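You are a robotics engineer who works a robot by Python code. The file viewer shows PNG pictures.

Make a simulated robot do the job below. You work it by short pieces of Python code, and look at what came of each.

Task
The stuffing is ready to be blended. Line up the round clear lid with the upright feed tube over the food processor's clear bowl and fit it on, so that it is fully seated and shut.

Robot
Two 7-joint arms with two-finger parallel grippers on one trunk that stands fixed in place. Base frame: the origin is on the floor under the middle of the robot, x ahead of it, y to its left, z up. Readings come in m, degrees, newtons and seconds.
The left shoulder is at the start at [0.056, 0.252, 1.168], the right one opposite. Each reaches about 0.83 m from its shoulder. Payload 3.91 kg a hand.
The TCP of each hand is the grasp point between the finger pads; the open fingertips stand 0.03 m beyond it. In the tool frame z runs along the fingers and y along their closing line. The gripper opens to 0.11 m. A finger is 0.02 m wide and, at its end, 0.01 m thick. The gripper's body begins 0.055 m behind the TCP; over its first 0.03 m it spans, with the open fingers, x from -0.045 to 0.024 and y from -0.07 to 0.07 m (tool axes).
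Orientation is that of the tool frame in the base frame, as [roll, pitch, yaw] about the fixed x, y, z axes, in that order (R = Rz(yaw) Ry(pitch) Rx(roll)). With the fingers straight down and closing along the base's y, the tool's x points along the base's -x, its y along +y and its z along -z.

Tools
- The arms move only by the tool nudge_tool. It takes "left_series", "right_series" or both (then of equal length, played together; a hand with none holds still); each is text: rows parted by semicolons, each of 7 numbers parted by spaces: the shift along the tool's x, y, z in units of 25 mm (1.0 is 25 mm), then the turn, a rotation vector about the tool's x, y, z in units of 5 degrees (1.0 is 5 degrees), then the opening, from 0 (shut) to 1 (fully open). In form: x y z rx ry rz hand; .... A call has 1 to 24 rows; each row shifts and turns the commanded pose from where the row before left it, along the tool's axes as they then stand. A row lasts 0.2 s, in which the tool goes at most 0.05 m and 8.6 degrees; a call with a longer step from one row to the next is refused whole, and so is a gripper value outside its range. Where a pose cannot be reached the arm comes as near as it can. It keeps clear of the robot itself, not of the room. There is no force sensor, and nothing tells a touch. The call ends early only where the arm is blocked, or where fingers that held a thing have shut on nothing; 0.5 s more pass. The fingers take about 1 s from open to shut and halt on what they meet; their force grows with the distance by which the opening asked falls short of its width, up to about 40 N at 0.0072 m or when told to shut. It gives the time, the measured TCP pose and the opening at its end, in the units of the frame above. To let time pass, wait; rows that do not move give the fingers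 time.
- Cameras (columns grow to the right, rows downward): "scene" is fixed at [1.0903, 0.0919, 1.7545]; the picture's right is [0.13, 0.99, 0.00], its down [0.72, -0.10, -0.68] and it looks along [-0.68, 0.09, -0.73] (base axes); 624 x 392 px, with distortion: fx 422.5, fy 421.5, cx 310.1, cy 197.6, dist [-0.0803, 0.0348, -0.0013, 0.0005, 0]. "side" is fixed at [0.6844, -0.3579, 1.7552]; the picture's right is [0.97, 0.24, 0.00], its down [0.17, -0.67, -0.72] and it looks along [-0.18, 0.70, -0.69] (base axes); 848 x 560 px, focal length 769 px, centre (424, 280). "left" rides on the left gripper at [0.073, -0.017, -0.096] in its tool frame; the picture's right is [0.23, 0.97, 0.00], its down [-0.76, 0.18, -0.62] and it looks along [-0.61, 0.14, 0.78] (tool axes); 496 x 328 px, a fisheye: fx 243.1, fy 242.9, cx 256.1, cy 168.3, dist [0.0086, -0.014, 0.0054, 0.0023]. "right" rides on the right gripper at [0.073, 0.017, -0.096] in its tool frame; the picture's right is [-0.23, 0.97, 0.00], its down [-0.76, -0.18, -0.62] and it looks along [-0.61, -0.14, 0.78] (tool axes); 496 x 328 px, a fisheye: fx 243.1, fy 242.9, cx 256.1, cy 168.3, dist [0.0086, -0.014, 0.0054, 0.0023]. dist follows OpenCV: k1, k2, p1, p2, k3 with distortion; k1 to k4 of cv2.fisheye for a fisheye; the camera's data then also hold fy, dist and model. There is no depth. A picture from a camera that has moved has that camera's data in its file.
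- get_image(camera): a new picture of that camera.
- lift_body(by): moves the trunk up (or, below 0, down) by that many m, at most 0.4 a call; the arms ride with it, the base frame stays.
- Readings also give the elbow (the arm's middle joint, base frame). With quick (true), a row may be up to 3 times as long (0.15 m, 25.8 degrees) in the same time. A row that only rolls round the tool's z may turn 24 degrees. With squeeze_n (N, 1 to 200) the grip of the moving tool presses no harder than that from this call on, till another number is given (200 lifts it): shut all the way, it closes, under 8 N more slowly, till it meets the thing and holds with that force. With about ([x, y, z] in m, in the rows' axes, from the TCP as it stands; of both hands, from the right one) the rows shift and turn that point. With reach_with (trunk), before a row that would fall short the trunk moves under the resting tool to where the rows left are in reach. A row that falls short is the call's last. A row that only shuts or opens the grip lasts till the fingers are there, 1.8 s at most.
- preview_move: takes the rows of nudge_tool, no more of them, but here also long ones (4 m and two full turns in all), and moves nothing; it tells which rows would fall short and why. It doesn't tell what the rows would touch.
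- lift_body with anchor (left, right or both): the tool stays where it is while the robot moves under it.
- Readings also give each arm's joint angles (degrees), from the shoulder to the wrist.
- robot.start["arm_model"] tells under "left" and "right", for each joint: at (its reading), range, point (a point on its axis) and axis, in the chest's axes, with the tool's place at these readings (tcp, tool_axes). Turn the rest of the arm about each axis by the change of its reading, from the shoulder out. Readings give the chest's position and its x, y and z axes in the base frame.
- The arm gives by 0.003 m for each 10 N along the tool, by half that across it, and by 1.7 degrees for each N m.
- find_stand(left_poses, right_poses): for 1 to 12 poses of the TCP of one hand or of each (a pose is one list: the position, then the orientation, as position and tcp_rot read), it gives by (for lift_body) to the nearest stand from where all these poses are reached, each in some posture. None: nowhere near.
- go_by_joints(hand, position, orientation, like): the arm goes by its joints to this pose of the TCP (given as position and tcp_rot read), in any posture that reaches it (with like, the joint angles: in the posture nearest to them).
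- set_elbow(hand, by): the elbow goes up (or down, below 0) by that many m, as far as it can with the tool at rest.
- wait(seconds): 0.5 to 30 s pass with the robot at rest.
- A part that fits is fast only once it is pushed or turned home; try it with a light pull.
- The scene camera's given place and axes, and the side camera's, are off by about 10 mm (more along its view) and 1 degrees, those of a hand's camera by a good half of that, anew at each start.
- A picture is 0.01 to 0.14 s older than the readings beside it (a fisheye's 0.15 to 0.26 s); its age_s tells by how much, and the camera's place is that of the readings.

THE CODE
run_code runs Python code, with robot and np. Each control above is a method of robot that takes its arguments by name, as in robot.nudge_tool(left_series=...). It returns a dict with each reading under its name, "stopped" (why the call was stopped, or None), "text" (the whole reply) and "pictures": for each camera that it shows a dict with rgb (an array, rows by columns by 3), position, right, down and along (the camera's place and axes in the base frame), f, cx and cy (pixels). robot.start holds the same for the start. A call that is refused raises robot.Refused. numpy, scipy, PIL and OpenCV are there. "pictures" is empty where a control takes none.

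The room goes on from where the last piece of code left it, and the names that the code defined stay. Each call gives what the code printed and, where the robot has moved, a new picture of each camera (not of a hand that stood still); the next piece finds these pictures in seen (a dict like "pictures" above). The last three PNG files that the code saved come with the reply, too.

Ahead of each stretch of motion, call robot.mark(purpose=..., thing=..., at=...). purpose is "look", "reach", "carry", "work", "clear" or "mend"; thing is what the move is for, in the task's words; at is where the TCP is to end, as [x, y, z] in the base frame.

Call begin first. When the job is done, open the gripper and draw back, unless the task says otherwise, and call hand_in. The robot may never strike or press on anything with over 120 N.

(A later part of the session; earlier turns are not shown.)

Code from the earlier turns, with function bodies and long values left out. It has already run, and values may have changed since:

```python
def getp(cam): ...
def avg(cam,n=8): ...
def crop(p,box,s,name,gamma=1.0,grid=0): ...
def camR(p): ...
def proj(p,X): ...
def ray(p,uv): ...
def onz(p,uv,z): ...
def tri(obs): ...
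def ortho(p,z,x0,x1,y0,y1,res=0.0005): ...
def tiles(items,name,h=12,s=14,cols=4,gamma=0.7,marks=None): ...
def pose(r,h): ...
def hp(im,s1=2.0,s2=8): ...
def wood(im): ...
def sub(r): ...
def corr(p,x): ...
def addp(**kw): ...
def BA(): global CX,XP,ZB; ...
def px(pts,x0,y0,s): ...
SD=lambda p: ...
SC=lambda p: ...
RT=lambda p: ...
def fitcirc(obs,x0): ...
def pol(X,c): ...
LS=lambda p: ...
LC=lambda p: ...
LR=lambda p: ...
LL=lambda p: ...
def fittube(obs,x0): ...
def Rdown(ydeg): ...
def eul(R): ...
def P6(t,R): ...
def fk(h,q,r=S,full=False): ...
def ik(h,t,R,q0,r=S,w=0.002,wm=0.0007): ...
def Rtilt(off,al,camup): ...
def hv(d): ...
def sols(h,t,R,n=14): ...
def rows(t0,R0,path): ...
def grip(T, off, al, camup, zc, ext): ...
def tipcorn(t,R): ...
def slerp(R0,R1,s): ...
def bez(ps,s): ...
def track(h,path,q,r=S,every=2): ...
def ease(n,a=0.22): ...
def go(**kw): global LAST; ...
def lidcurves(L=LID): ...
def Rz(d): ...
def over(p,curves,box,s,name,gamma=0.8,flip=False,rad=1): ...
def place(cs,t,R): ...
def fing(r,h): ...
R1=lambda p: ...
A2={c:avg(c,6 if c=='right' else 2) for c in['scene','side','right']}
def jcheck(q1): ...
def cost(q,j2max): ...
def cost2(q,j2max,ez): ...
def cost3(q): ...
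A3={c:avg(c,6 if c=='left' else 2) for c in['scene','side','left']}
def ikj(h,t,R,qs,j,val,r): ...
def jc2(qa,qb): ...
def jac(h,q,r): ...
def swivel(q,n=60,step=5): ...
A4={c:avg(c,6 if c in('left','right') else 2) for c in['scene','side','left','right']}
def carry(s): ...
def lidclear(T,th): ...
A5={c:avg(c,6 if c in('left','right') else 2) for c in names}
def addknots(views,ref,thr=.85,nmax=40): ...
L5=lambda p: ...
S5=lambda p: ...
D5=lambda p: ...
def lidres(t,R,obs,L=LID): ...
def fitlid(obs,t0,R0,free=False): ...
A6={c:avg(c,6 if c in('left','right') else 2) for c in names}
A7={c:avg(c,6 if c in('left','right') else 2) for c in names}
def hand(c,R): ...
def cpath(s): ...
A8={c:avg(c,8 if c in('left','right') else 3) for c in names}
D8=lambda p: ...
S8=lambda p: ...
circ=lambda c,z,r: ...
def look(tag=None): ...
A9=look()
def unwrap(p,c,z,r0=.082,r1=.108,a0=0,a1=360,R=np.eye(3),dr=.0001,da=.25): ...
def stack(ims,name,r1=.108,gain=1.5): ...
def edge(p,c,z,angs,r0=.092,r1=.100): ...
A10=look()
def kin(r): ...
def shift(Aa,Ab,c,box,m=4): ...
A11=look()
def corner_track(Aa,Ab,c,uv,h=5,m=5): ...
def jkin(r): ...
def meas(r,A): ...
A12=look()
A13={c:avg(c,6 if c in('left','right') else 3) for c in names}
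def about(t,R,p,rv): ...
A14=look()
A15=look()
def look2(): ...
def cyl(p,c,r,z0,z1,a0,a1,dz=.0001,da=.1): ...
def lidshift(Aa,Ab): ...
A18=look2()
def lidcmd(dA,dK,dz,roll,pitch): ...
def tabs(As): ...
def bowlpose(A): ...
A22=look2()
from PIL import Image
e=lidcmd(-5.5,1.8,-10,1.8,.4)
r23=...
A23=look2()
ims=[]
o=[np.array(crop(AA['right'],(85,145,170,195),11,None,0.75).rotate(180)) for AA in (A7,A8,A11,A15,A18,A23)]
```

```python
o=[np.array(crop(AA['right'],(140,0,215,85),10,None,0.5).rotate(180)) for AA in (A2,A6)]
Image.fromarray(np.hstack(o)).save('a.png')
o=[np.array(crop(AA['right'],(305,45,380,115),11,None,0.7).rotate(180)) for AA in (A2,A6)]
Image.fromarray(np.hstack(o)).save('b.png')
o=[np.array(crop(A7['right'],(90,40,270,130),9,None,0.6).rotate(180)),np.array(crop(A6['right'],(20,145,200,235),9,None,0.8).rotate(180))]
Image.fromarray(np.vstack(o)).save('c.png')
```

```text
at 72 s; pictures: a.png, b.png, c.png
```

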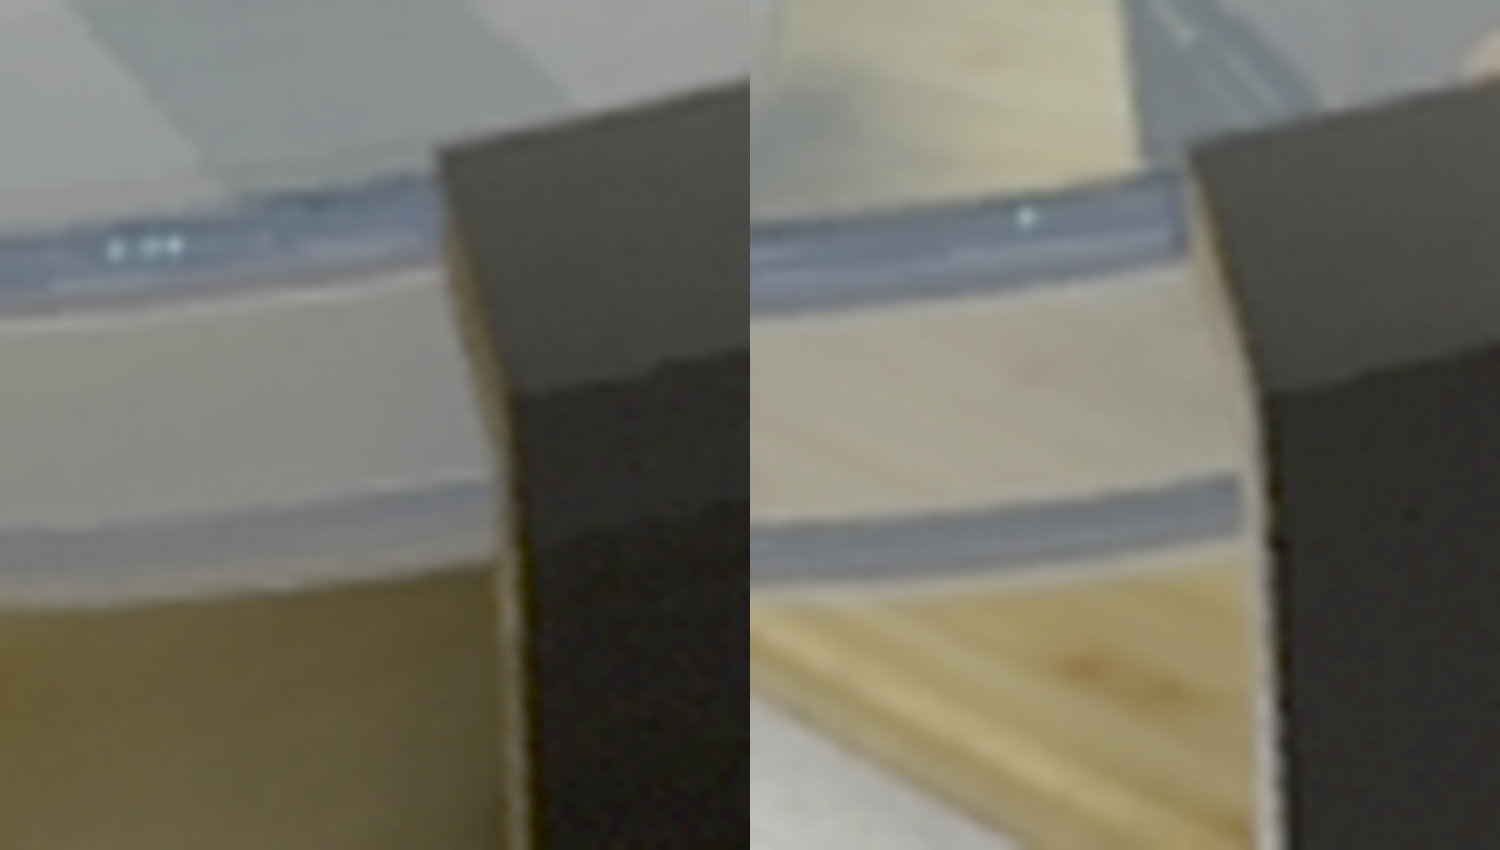

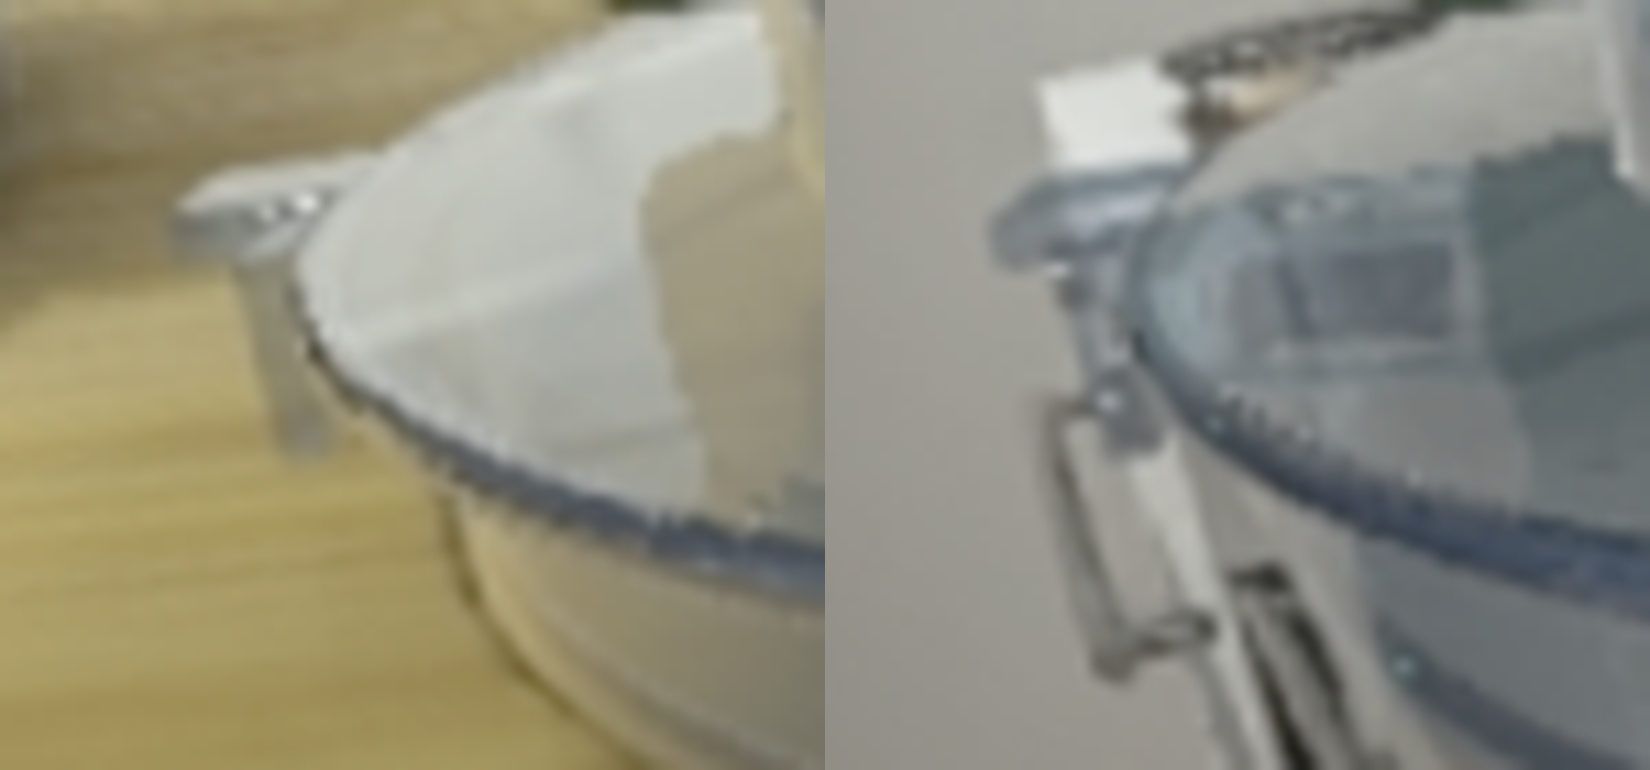

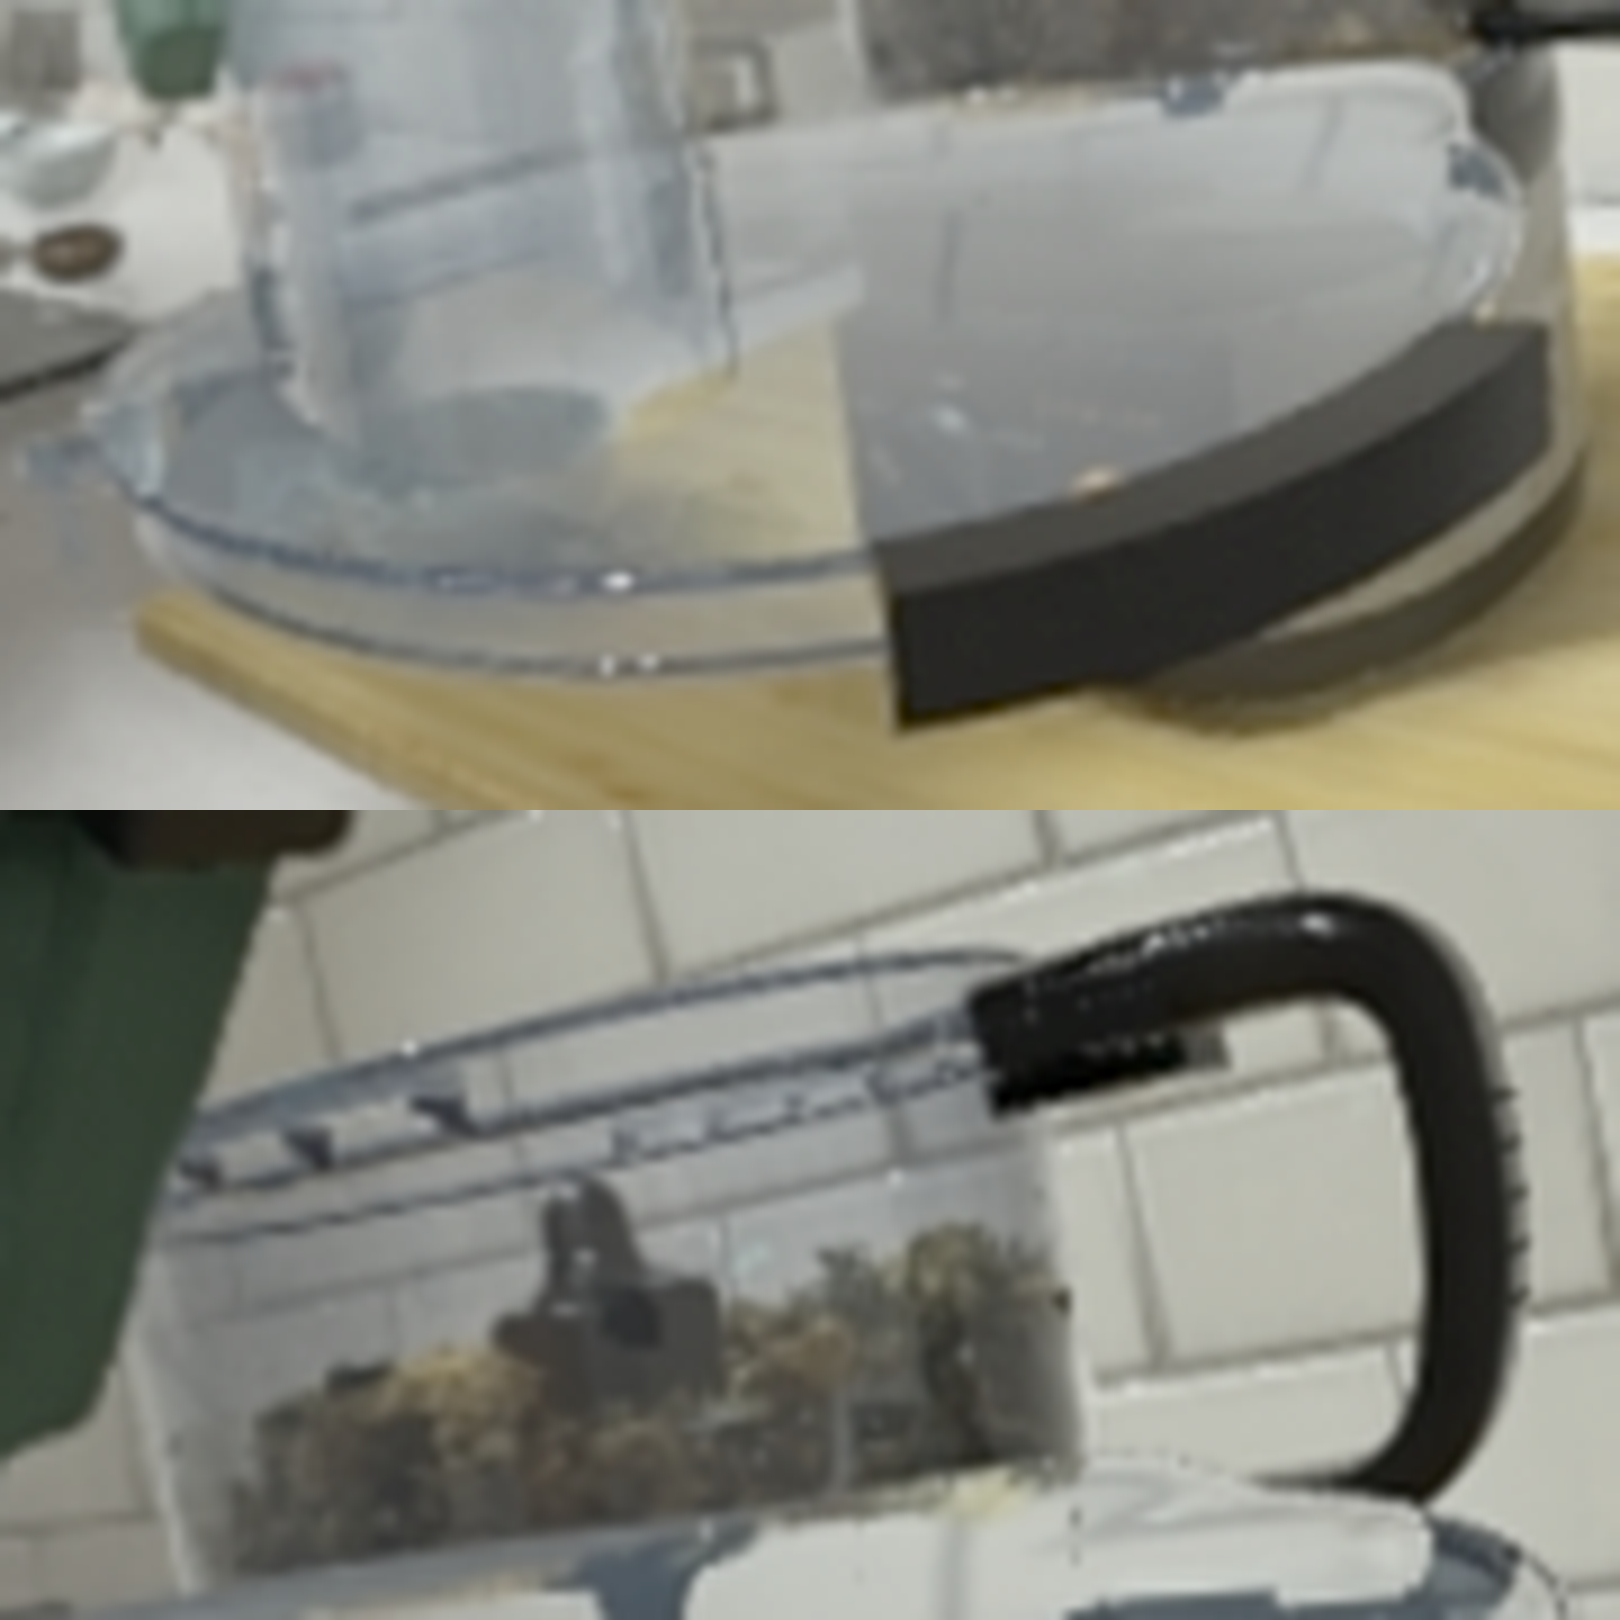

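```python
seq=[(-3.5,1.5,-5,1.9,.4),(-1.8,1.4,-2.5,2.3,.3),(-.5,1.3,-.8,2.9,.2),(1,1.3,0.2,3.4,.1),(2,1.3,0.3,3.8,.1)]
robot.mark(purpose='mend',thing='round clear lid',at=[float(v) for v in lidcmd(1.5,1.3,-7,3.4,.1)[0]])
r24=go(left=[lidcmd(*s) for s in seq])
A24=look2(); print(kin(r24),jkin(r24)); lidshift(A15,A24); lidshift(A23,A24)
print('left cam tabB',[shift(A8,AA,'left',(170,14,262,40),9) for AA in (A9,A10,A11,A12,A13,A14,A24)])
tabs([A18,A23,A24])
```

```text
time: 73.0
left_position: [0.668, 0.2518, 1.2428]
left_tcp_rot: [179.9, -39.4, 43.5]
left_gripper_width: 0.0518
left_joint angles: [150.2, 19.0, -116.9, 63.6, -92.7, 87.8, 80.3]
left_elbow: [0.3256, 0.3331, 1.3461]
right_position: [0.5144, -0.1291, 1.1929]
right_tcp_rot: [179.8, 55.1, -65.0]
right_gripper_width: 0.1084
right_joint angles: [109.9, 34.1, -58.4, 75.8, 132.3, -95.9, -60.2]
right_elbow: [0.3476, -0.4148, 1.1653]
left joints allow a turn about the tool's z of: [250.0, -90.0]
trunk travel left (down, up): [-0.429, 0.086]
chest position: [0.0378, 0.001, 1.1762]
chest axes: [[0.9155, -0.0002, -0.4023], [0.0, 1.0, -0.0004], [0.4023, 0.0004, 0.9155]]
left err mm [ 0.2677  1.4874 -0.063 ] deg [ 0.5071 -0.2065 -0.2507]
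right err mm [0.2412 1.3214 0.9521] deg [0.0422 0.1461 0.1639]
(array([0.6472, 0.2961, 1.1737]), array([  4.3 ,   0.32, -46.45])) (array([0.6475, 0.2936, 1.1763]), array([  4.37,   0.27, -46.56]))
tabA (-1.33, 0.08) tabB (-0.55, -1.75) tube None handle (-1.06, 0.95) base (-0.1, 0.1)
tabA (-1.03, 0.17) tabB (0.06, -2.28) tube (-2.4, -3.03) handle (0.01, 0.01) base (-0.01, 0.01)
left cam tabB [(-0.67, 1.31), (-0.51, 2.13), (-0.48, 2.26), (-0.72, 2.33), (-0.72, 2.35), (-0.67, 2.33), (0.06, 6.07)]
at 73 s; pictures: scene, left, side, a.png, b.png, c.png
```

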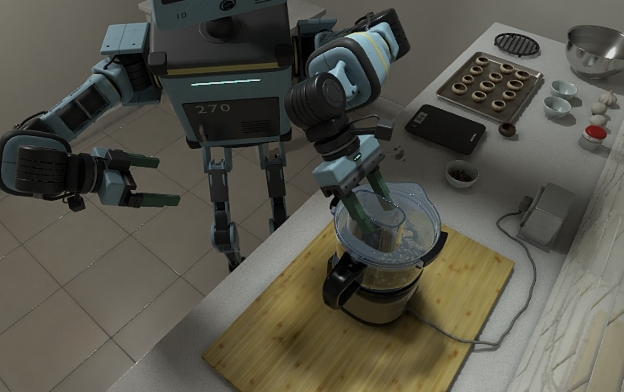

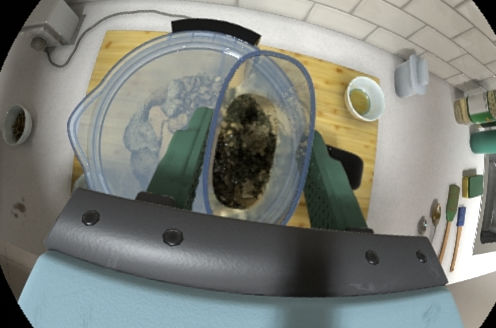

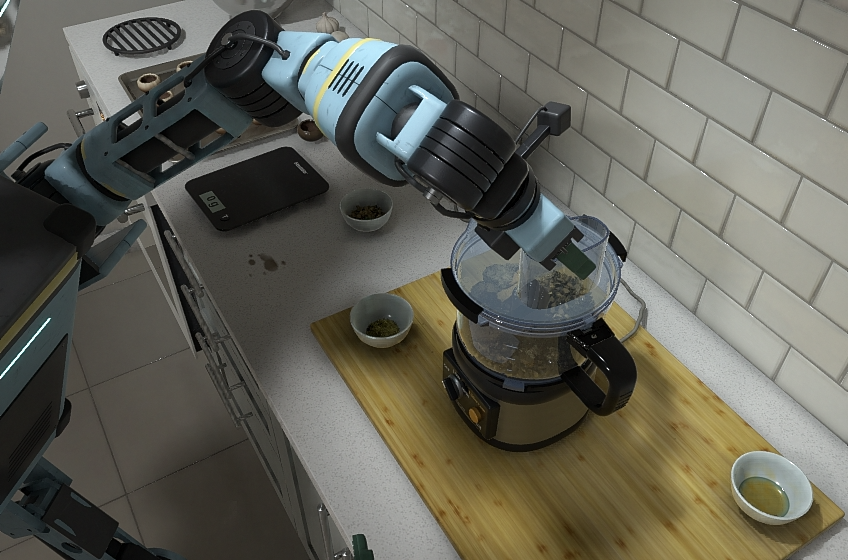

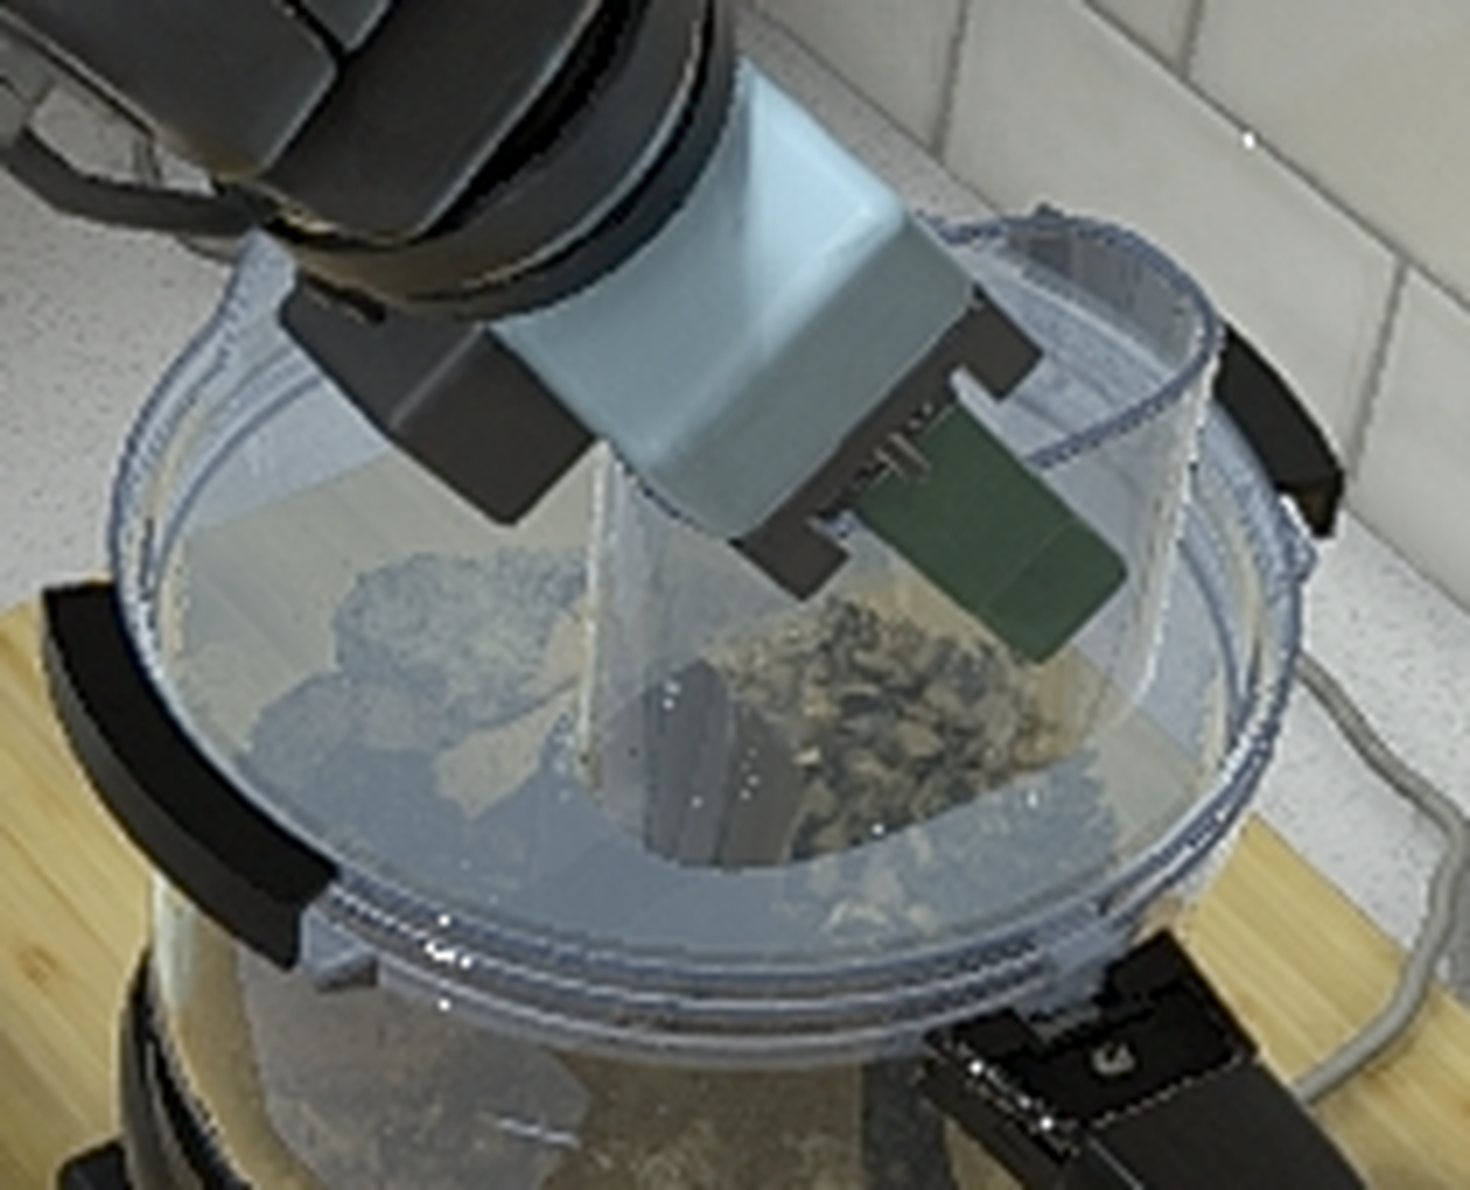

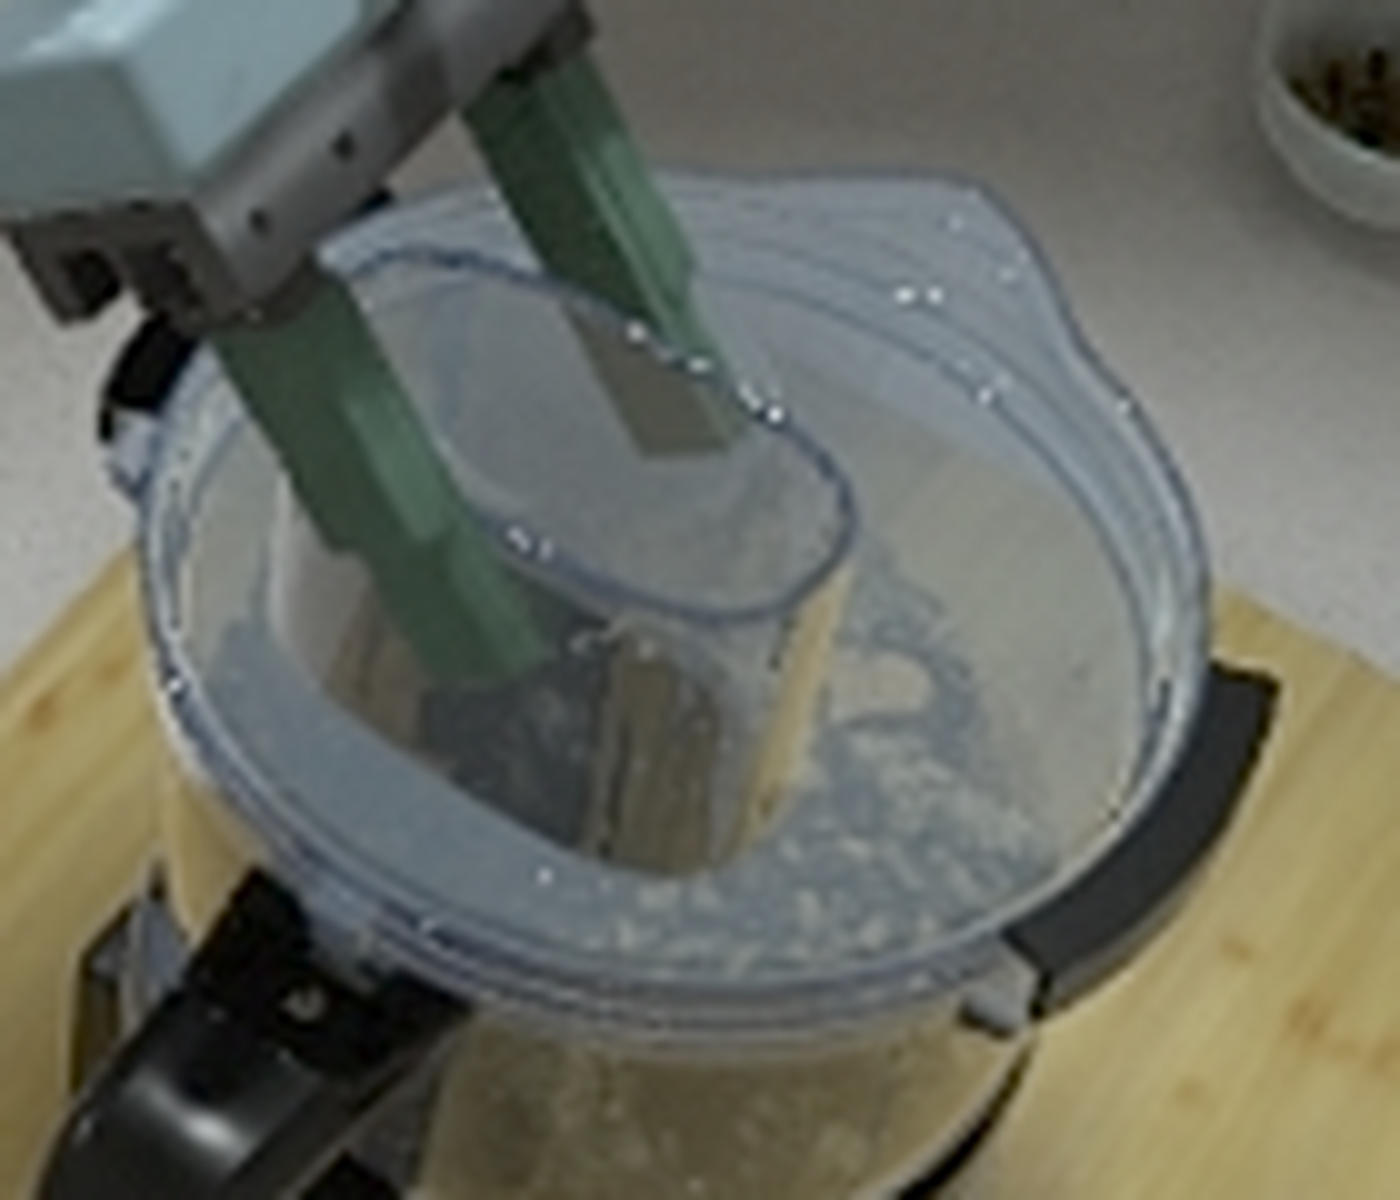

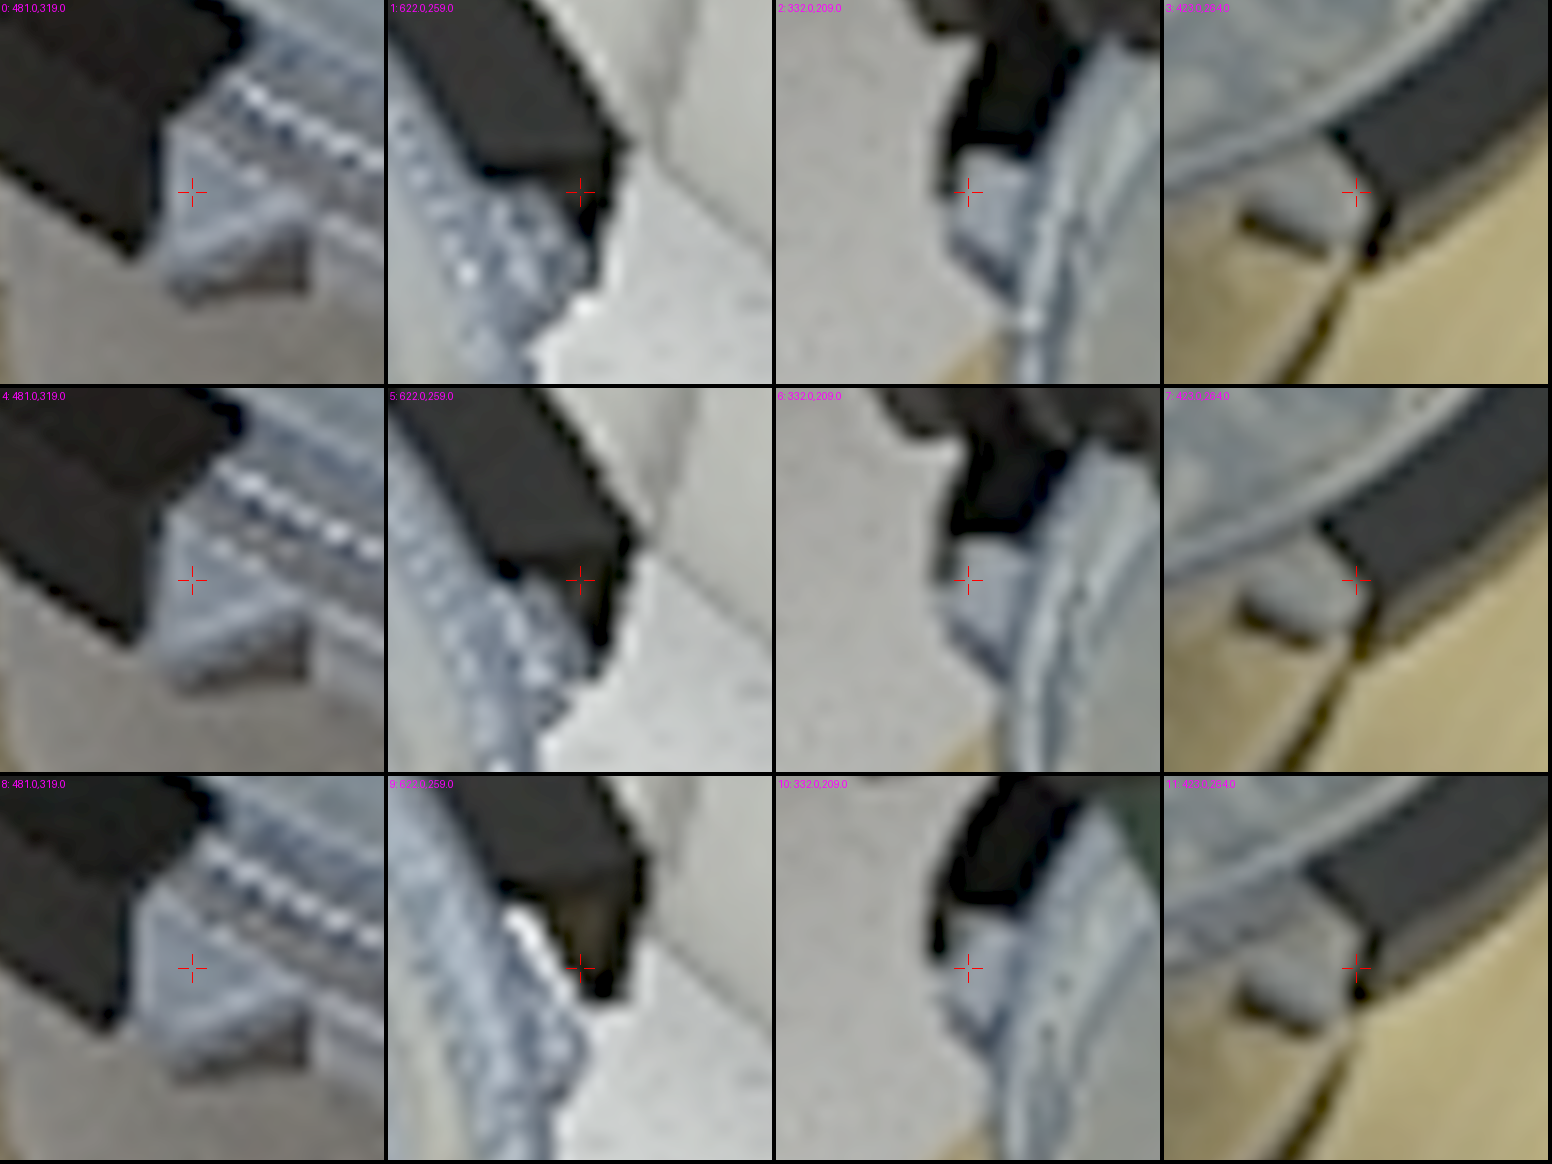

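```python
seq=[(2,1.3,-1,3.8,.1),(2,1.3,-2.3,3.8,.1),(2,1.3,-3.6,3.8,.1),(1.8,1.3,-4.8,3.8,.1),(1.6,1.3,-5.8,3.7,.1)]
r25=go(left=[lidcmd(*s) for s in seq])
A25=look2(); print(kin(r25),jkin(r25)); lidshift(A15,A25); lidshift(A24,A25)
print('left cam tabB',shift(A8,A25,'left',(170,14,262,40),12))
tabs([A23,A24,A25])
```

```text
time: 74.4
left_position: [0.6673, 0.2512, 1.2391]
left_tcp_rot: [179.9, -39.7, 43.4]
left_gripper_width: 0.0518
left_joint angles: [150.0, 19.4, -117.1, 64.5, -93.2, 87.4, 80.9]
left_elbow: [0.3266, 0.3356, 1.3489]
right_position: [0.5137, -0.13, 1.1913]
right_tcp_rot: [179.8, 55.1, -64.9]
right_gripper_width: 0.1084
right_joint angles: [109.9, 34.1, -58.4, 75.8, 132.3, -95.9, -60.2]
right_elbow: [0.3476, -0.4148, 1.1653]
left joints allow a turn about the tool's z of: [250.0, -90.0]
trunk travel left (down, up): [-0.429, 0.086]
chest position: [0.0366, -0.0, 1.1755]
chest axes: [[0.9158, 0.0, -0.4017], [0.0, 1.0, 0.0001], [0.4017, -0.0001, 0.9158]]
left err mm [-0.8251  0.5108  2.3123] deg [ 0.7827 -0.4967 -0.3504]
right err mm [-0.4588  0.4214 -0.6479] deg [0.0421 0.1461 0.2639]
(array([0.6469, 0.2957, 1.1701]), array([  4.6 ,   0.32, -46.54])) (array([0.6481, 0.2951, 1.1719]), array([  4.65,   0.31, -46.6 ]))
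tabA (-1.9, 1.83) tabB (-0.93, -0.89) tube (-0.88, -3.25) handle (-1.07, 0.96) base (-0.1, 0.1)
tabA (-0.17, 2.82) tabB (-0.41, 0.83) tube (-0.98, 2.01) handle (0.01, 0.01) base (-0.01, 0.01)
left cam tabB (0.05, 6.07)
at 75 s; pictures: scene, left, side, a.png, b.png, c.png
```

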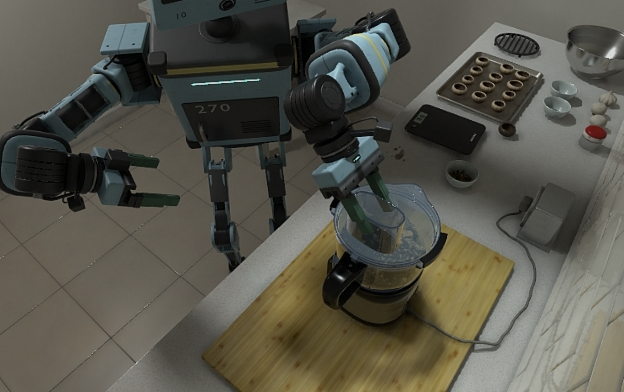

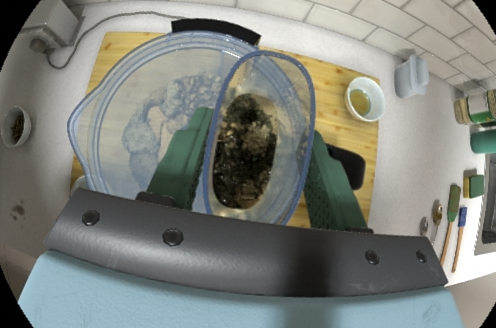

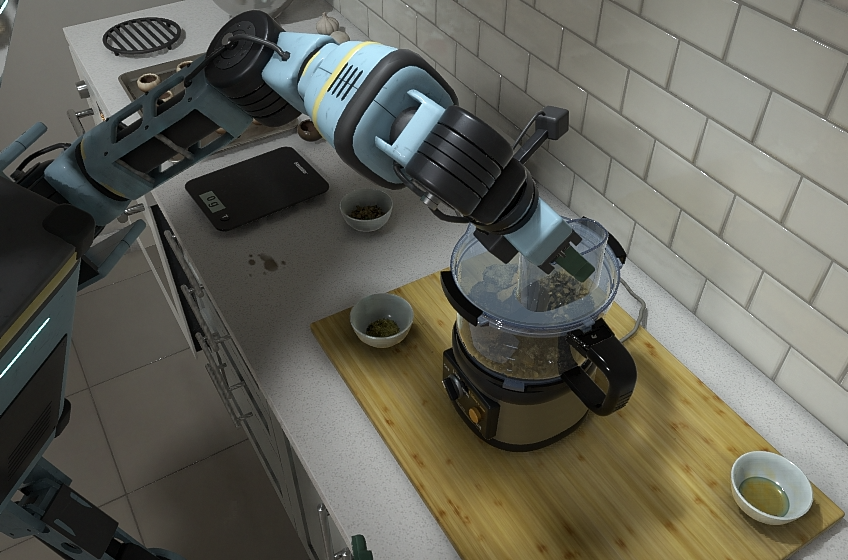

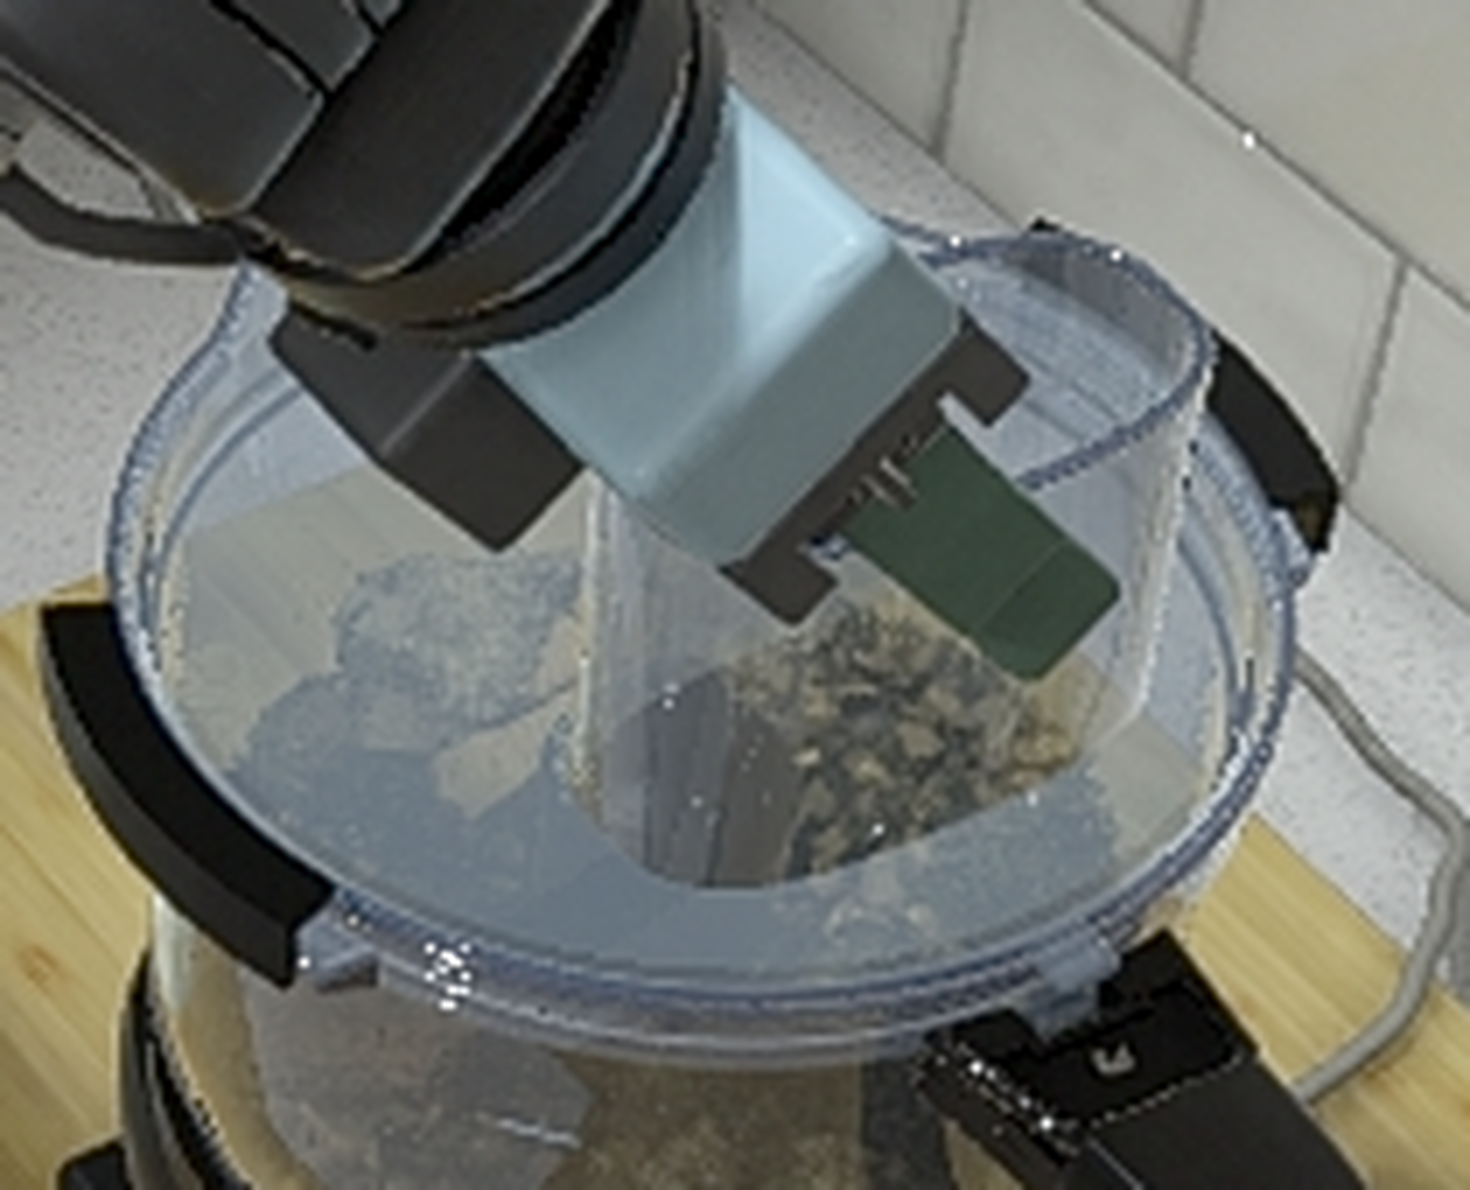

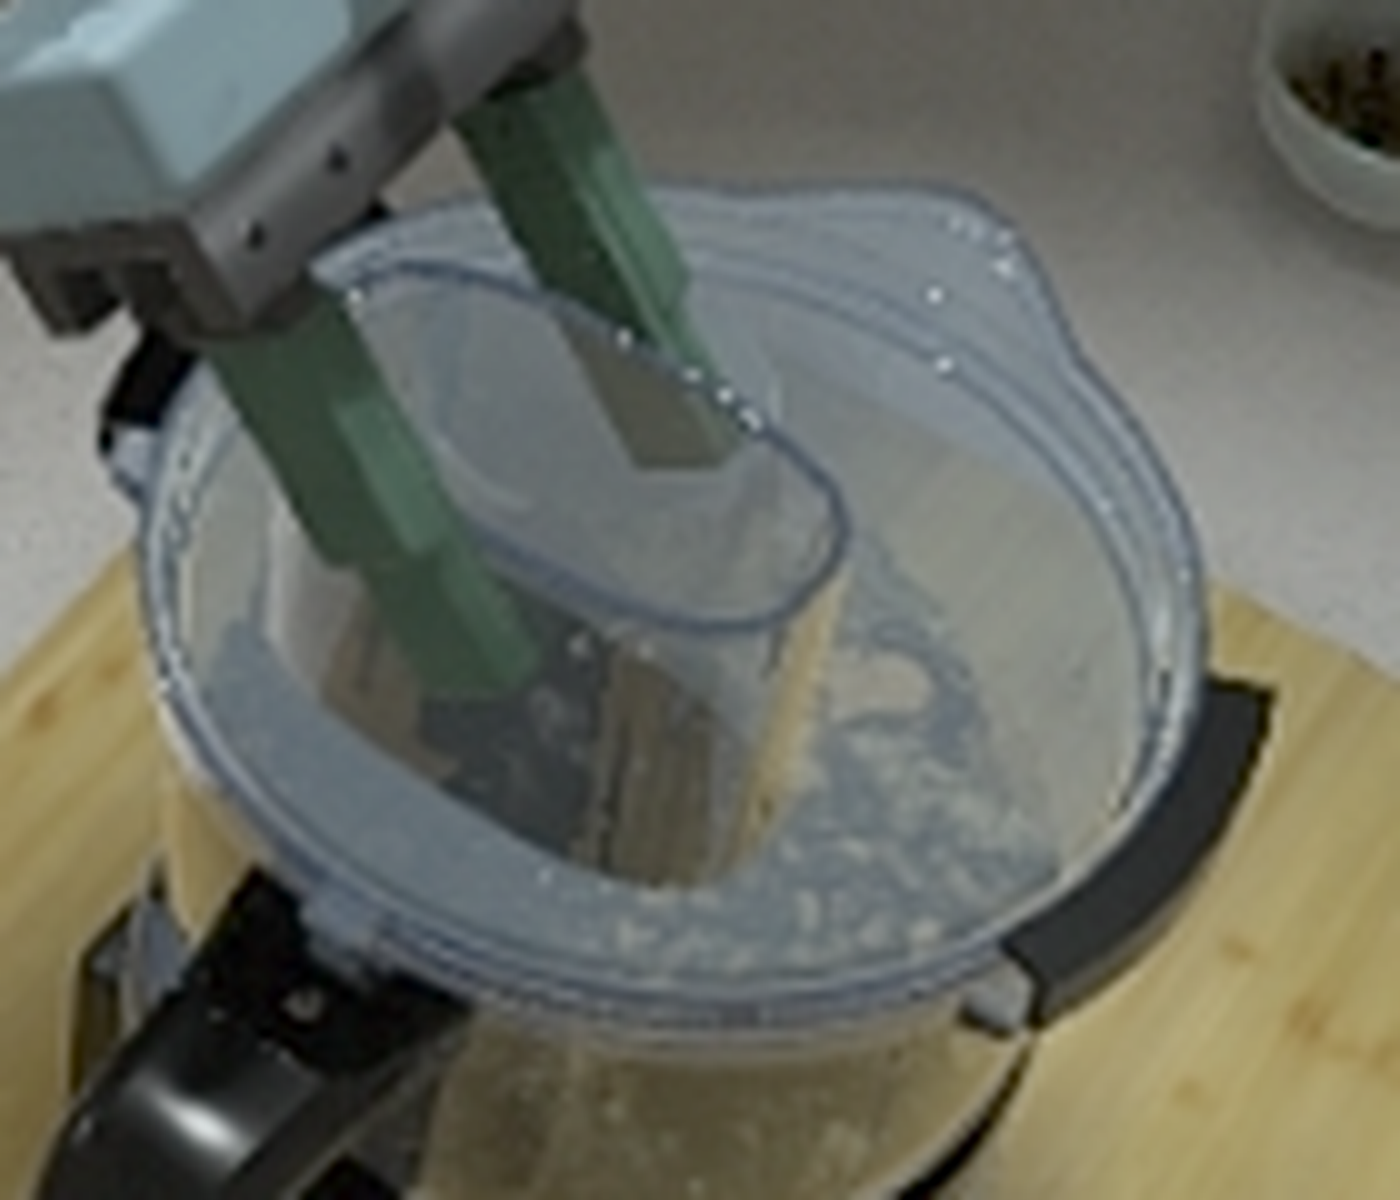

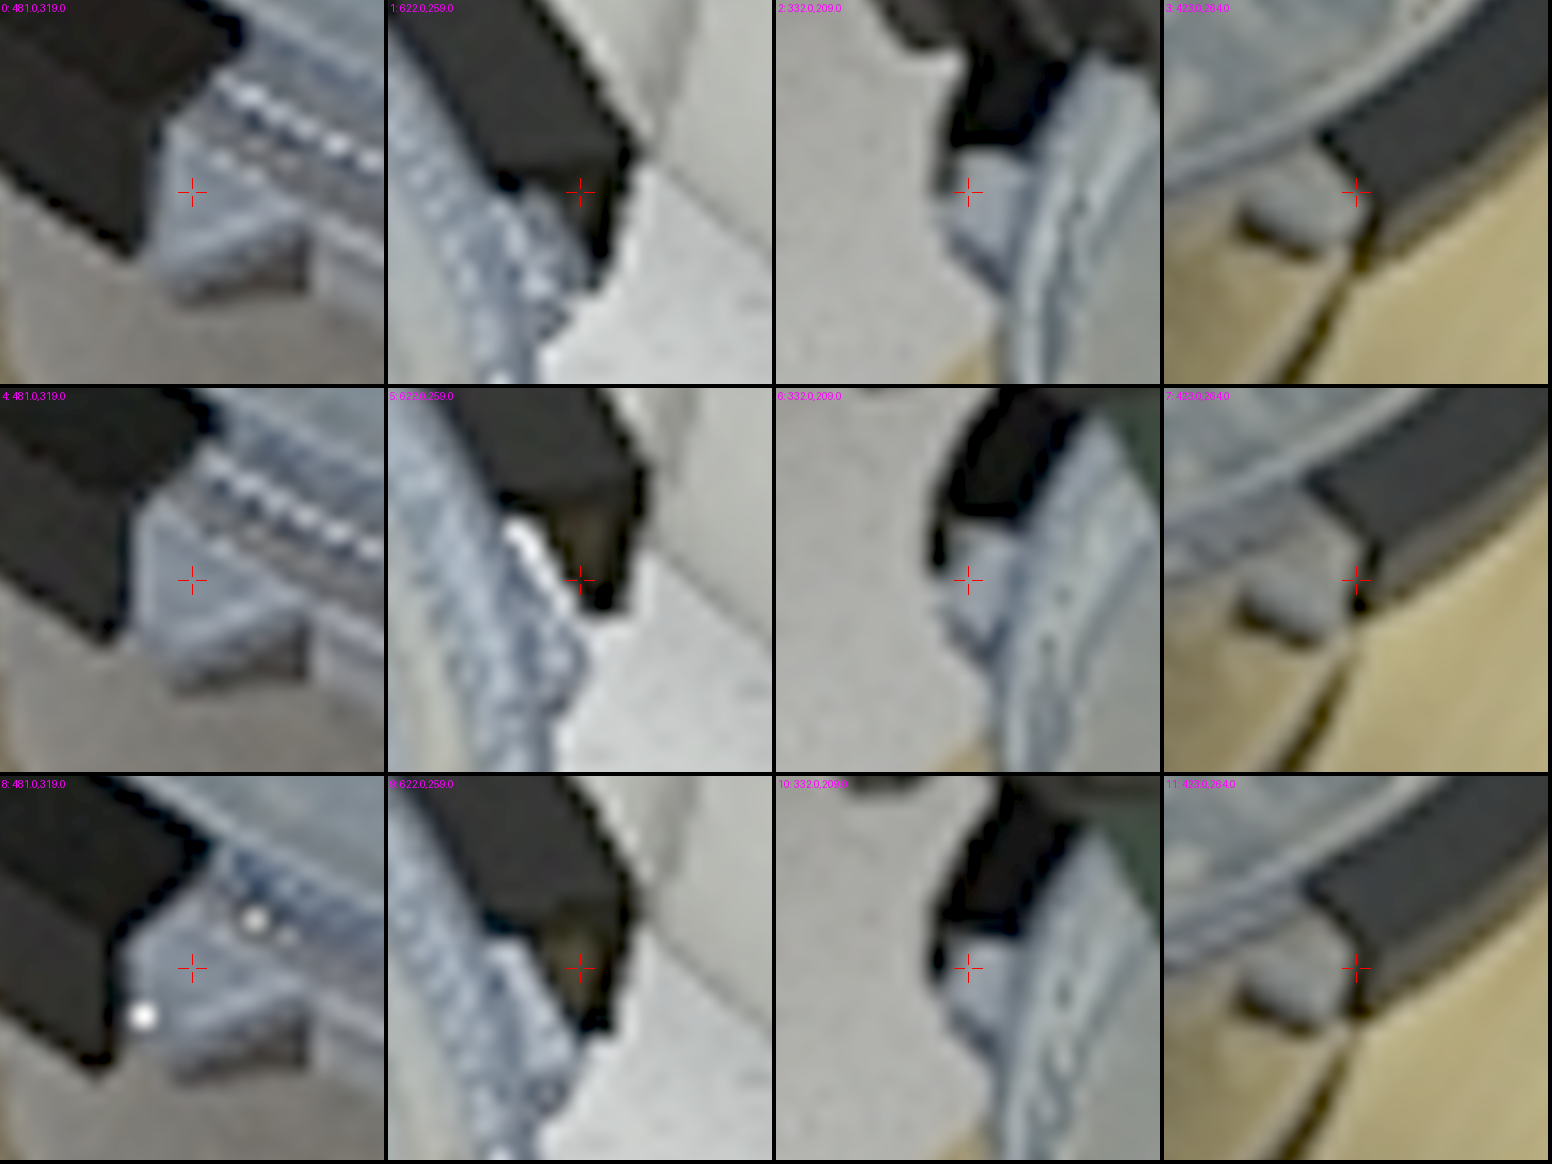

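```python
seq=[(.5,1.3,-6.4,3.8,.1),(-1,1.3,-6.8,3.8,.1),(-2.3,1.3,-7,3.8,.1),(-3.3,1.3,-7,3.8,.1)]
robot.mark(purpose='work',thing='round clear lid',at=[float(v) for v in lidcmd(-1,1.3,-8,3.2,.1)[0]])
r26=go(left=[lidcmd(*s) for s in seq])
A26=look2(); print(kin(r26),jkin(r26)); lidshift(A23,A26); lidshift(A25,A26)
print('left cam tabB',shift(A8,A26,'left',(170,14,262,40),12))
tabs([A23,A25,A26])
```

```text
time: 75.8
left_position: [0.6679, 0.2518, 1.2385]
left_tcp_rot: [-180.0, -39.5, 43.5]
left_gripper_width: 0.0518
left_joint angles: [149.7, 19.1, -117.0, 63.7, -93.1, 87.6, 80.6]
left_elbow: [0.3272, 0.3382, 1.3476]
right_position: [0.5132, -0.1302, 1.1917]
right_tcp_rot: [179.9, 55.2, -64.7]
right_gripper_width: 0.1084
right_joint angles: [109.9, 34.1, -58.4, 75.8, 132.3, -95.9, -60.2]
right_elbow: [0.3476, -0.4148, 1.1653]
left joints allow a turn about the tool's z of: [250.0, -90.0]
trunk travel left (down, up): [-0.429, 0.086]
chest position: [0.0362, -0.0016, 1.1747]
chest axes: [[0.916, 0.0002, -0.4012], [0.0, 1.0, 0.0005], [0.4012, -0.0005, 0.916]]
left err mm [-3.6576 -2.1809  2.937 ] deg [ 0.6321 -0.2253 -0.1873]
right err mm [-0.9588  0.2214 -0.2479] deg [0.1567 0.1368 0.382 ]
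(array([0.6471, 0.2962, 1.1695]), array([  4.4 ,   0.4 , -46.38])) (array([0.6489, 0.2951, 1.1713]), array([  4.42,   0.42, -46.36]))
tabA (-0.73, 2.57) tabB (-0.16, -1.29) tube (-3.45, -0.9) handle (0.62, -0.01) base (-0.01, 0.01)
tabA (0.45, -0.4) tabB (0.11, 0.16) tube (0.75, 0.22) handle (0.67, -0.03) base (-0.01, 0.0)
left cam tabB (0.06, 6.07)
at 76 s; pictures: scene, side, a.png, b.png, c.png
```

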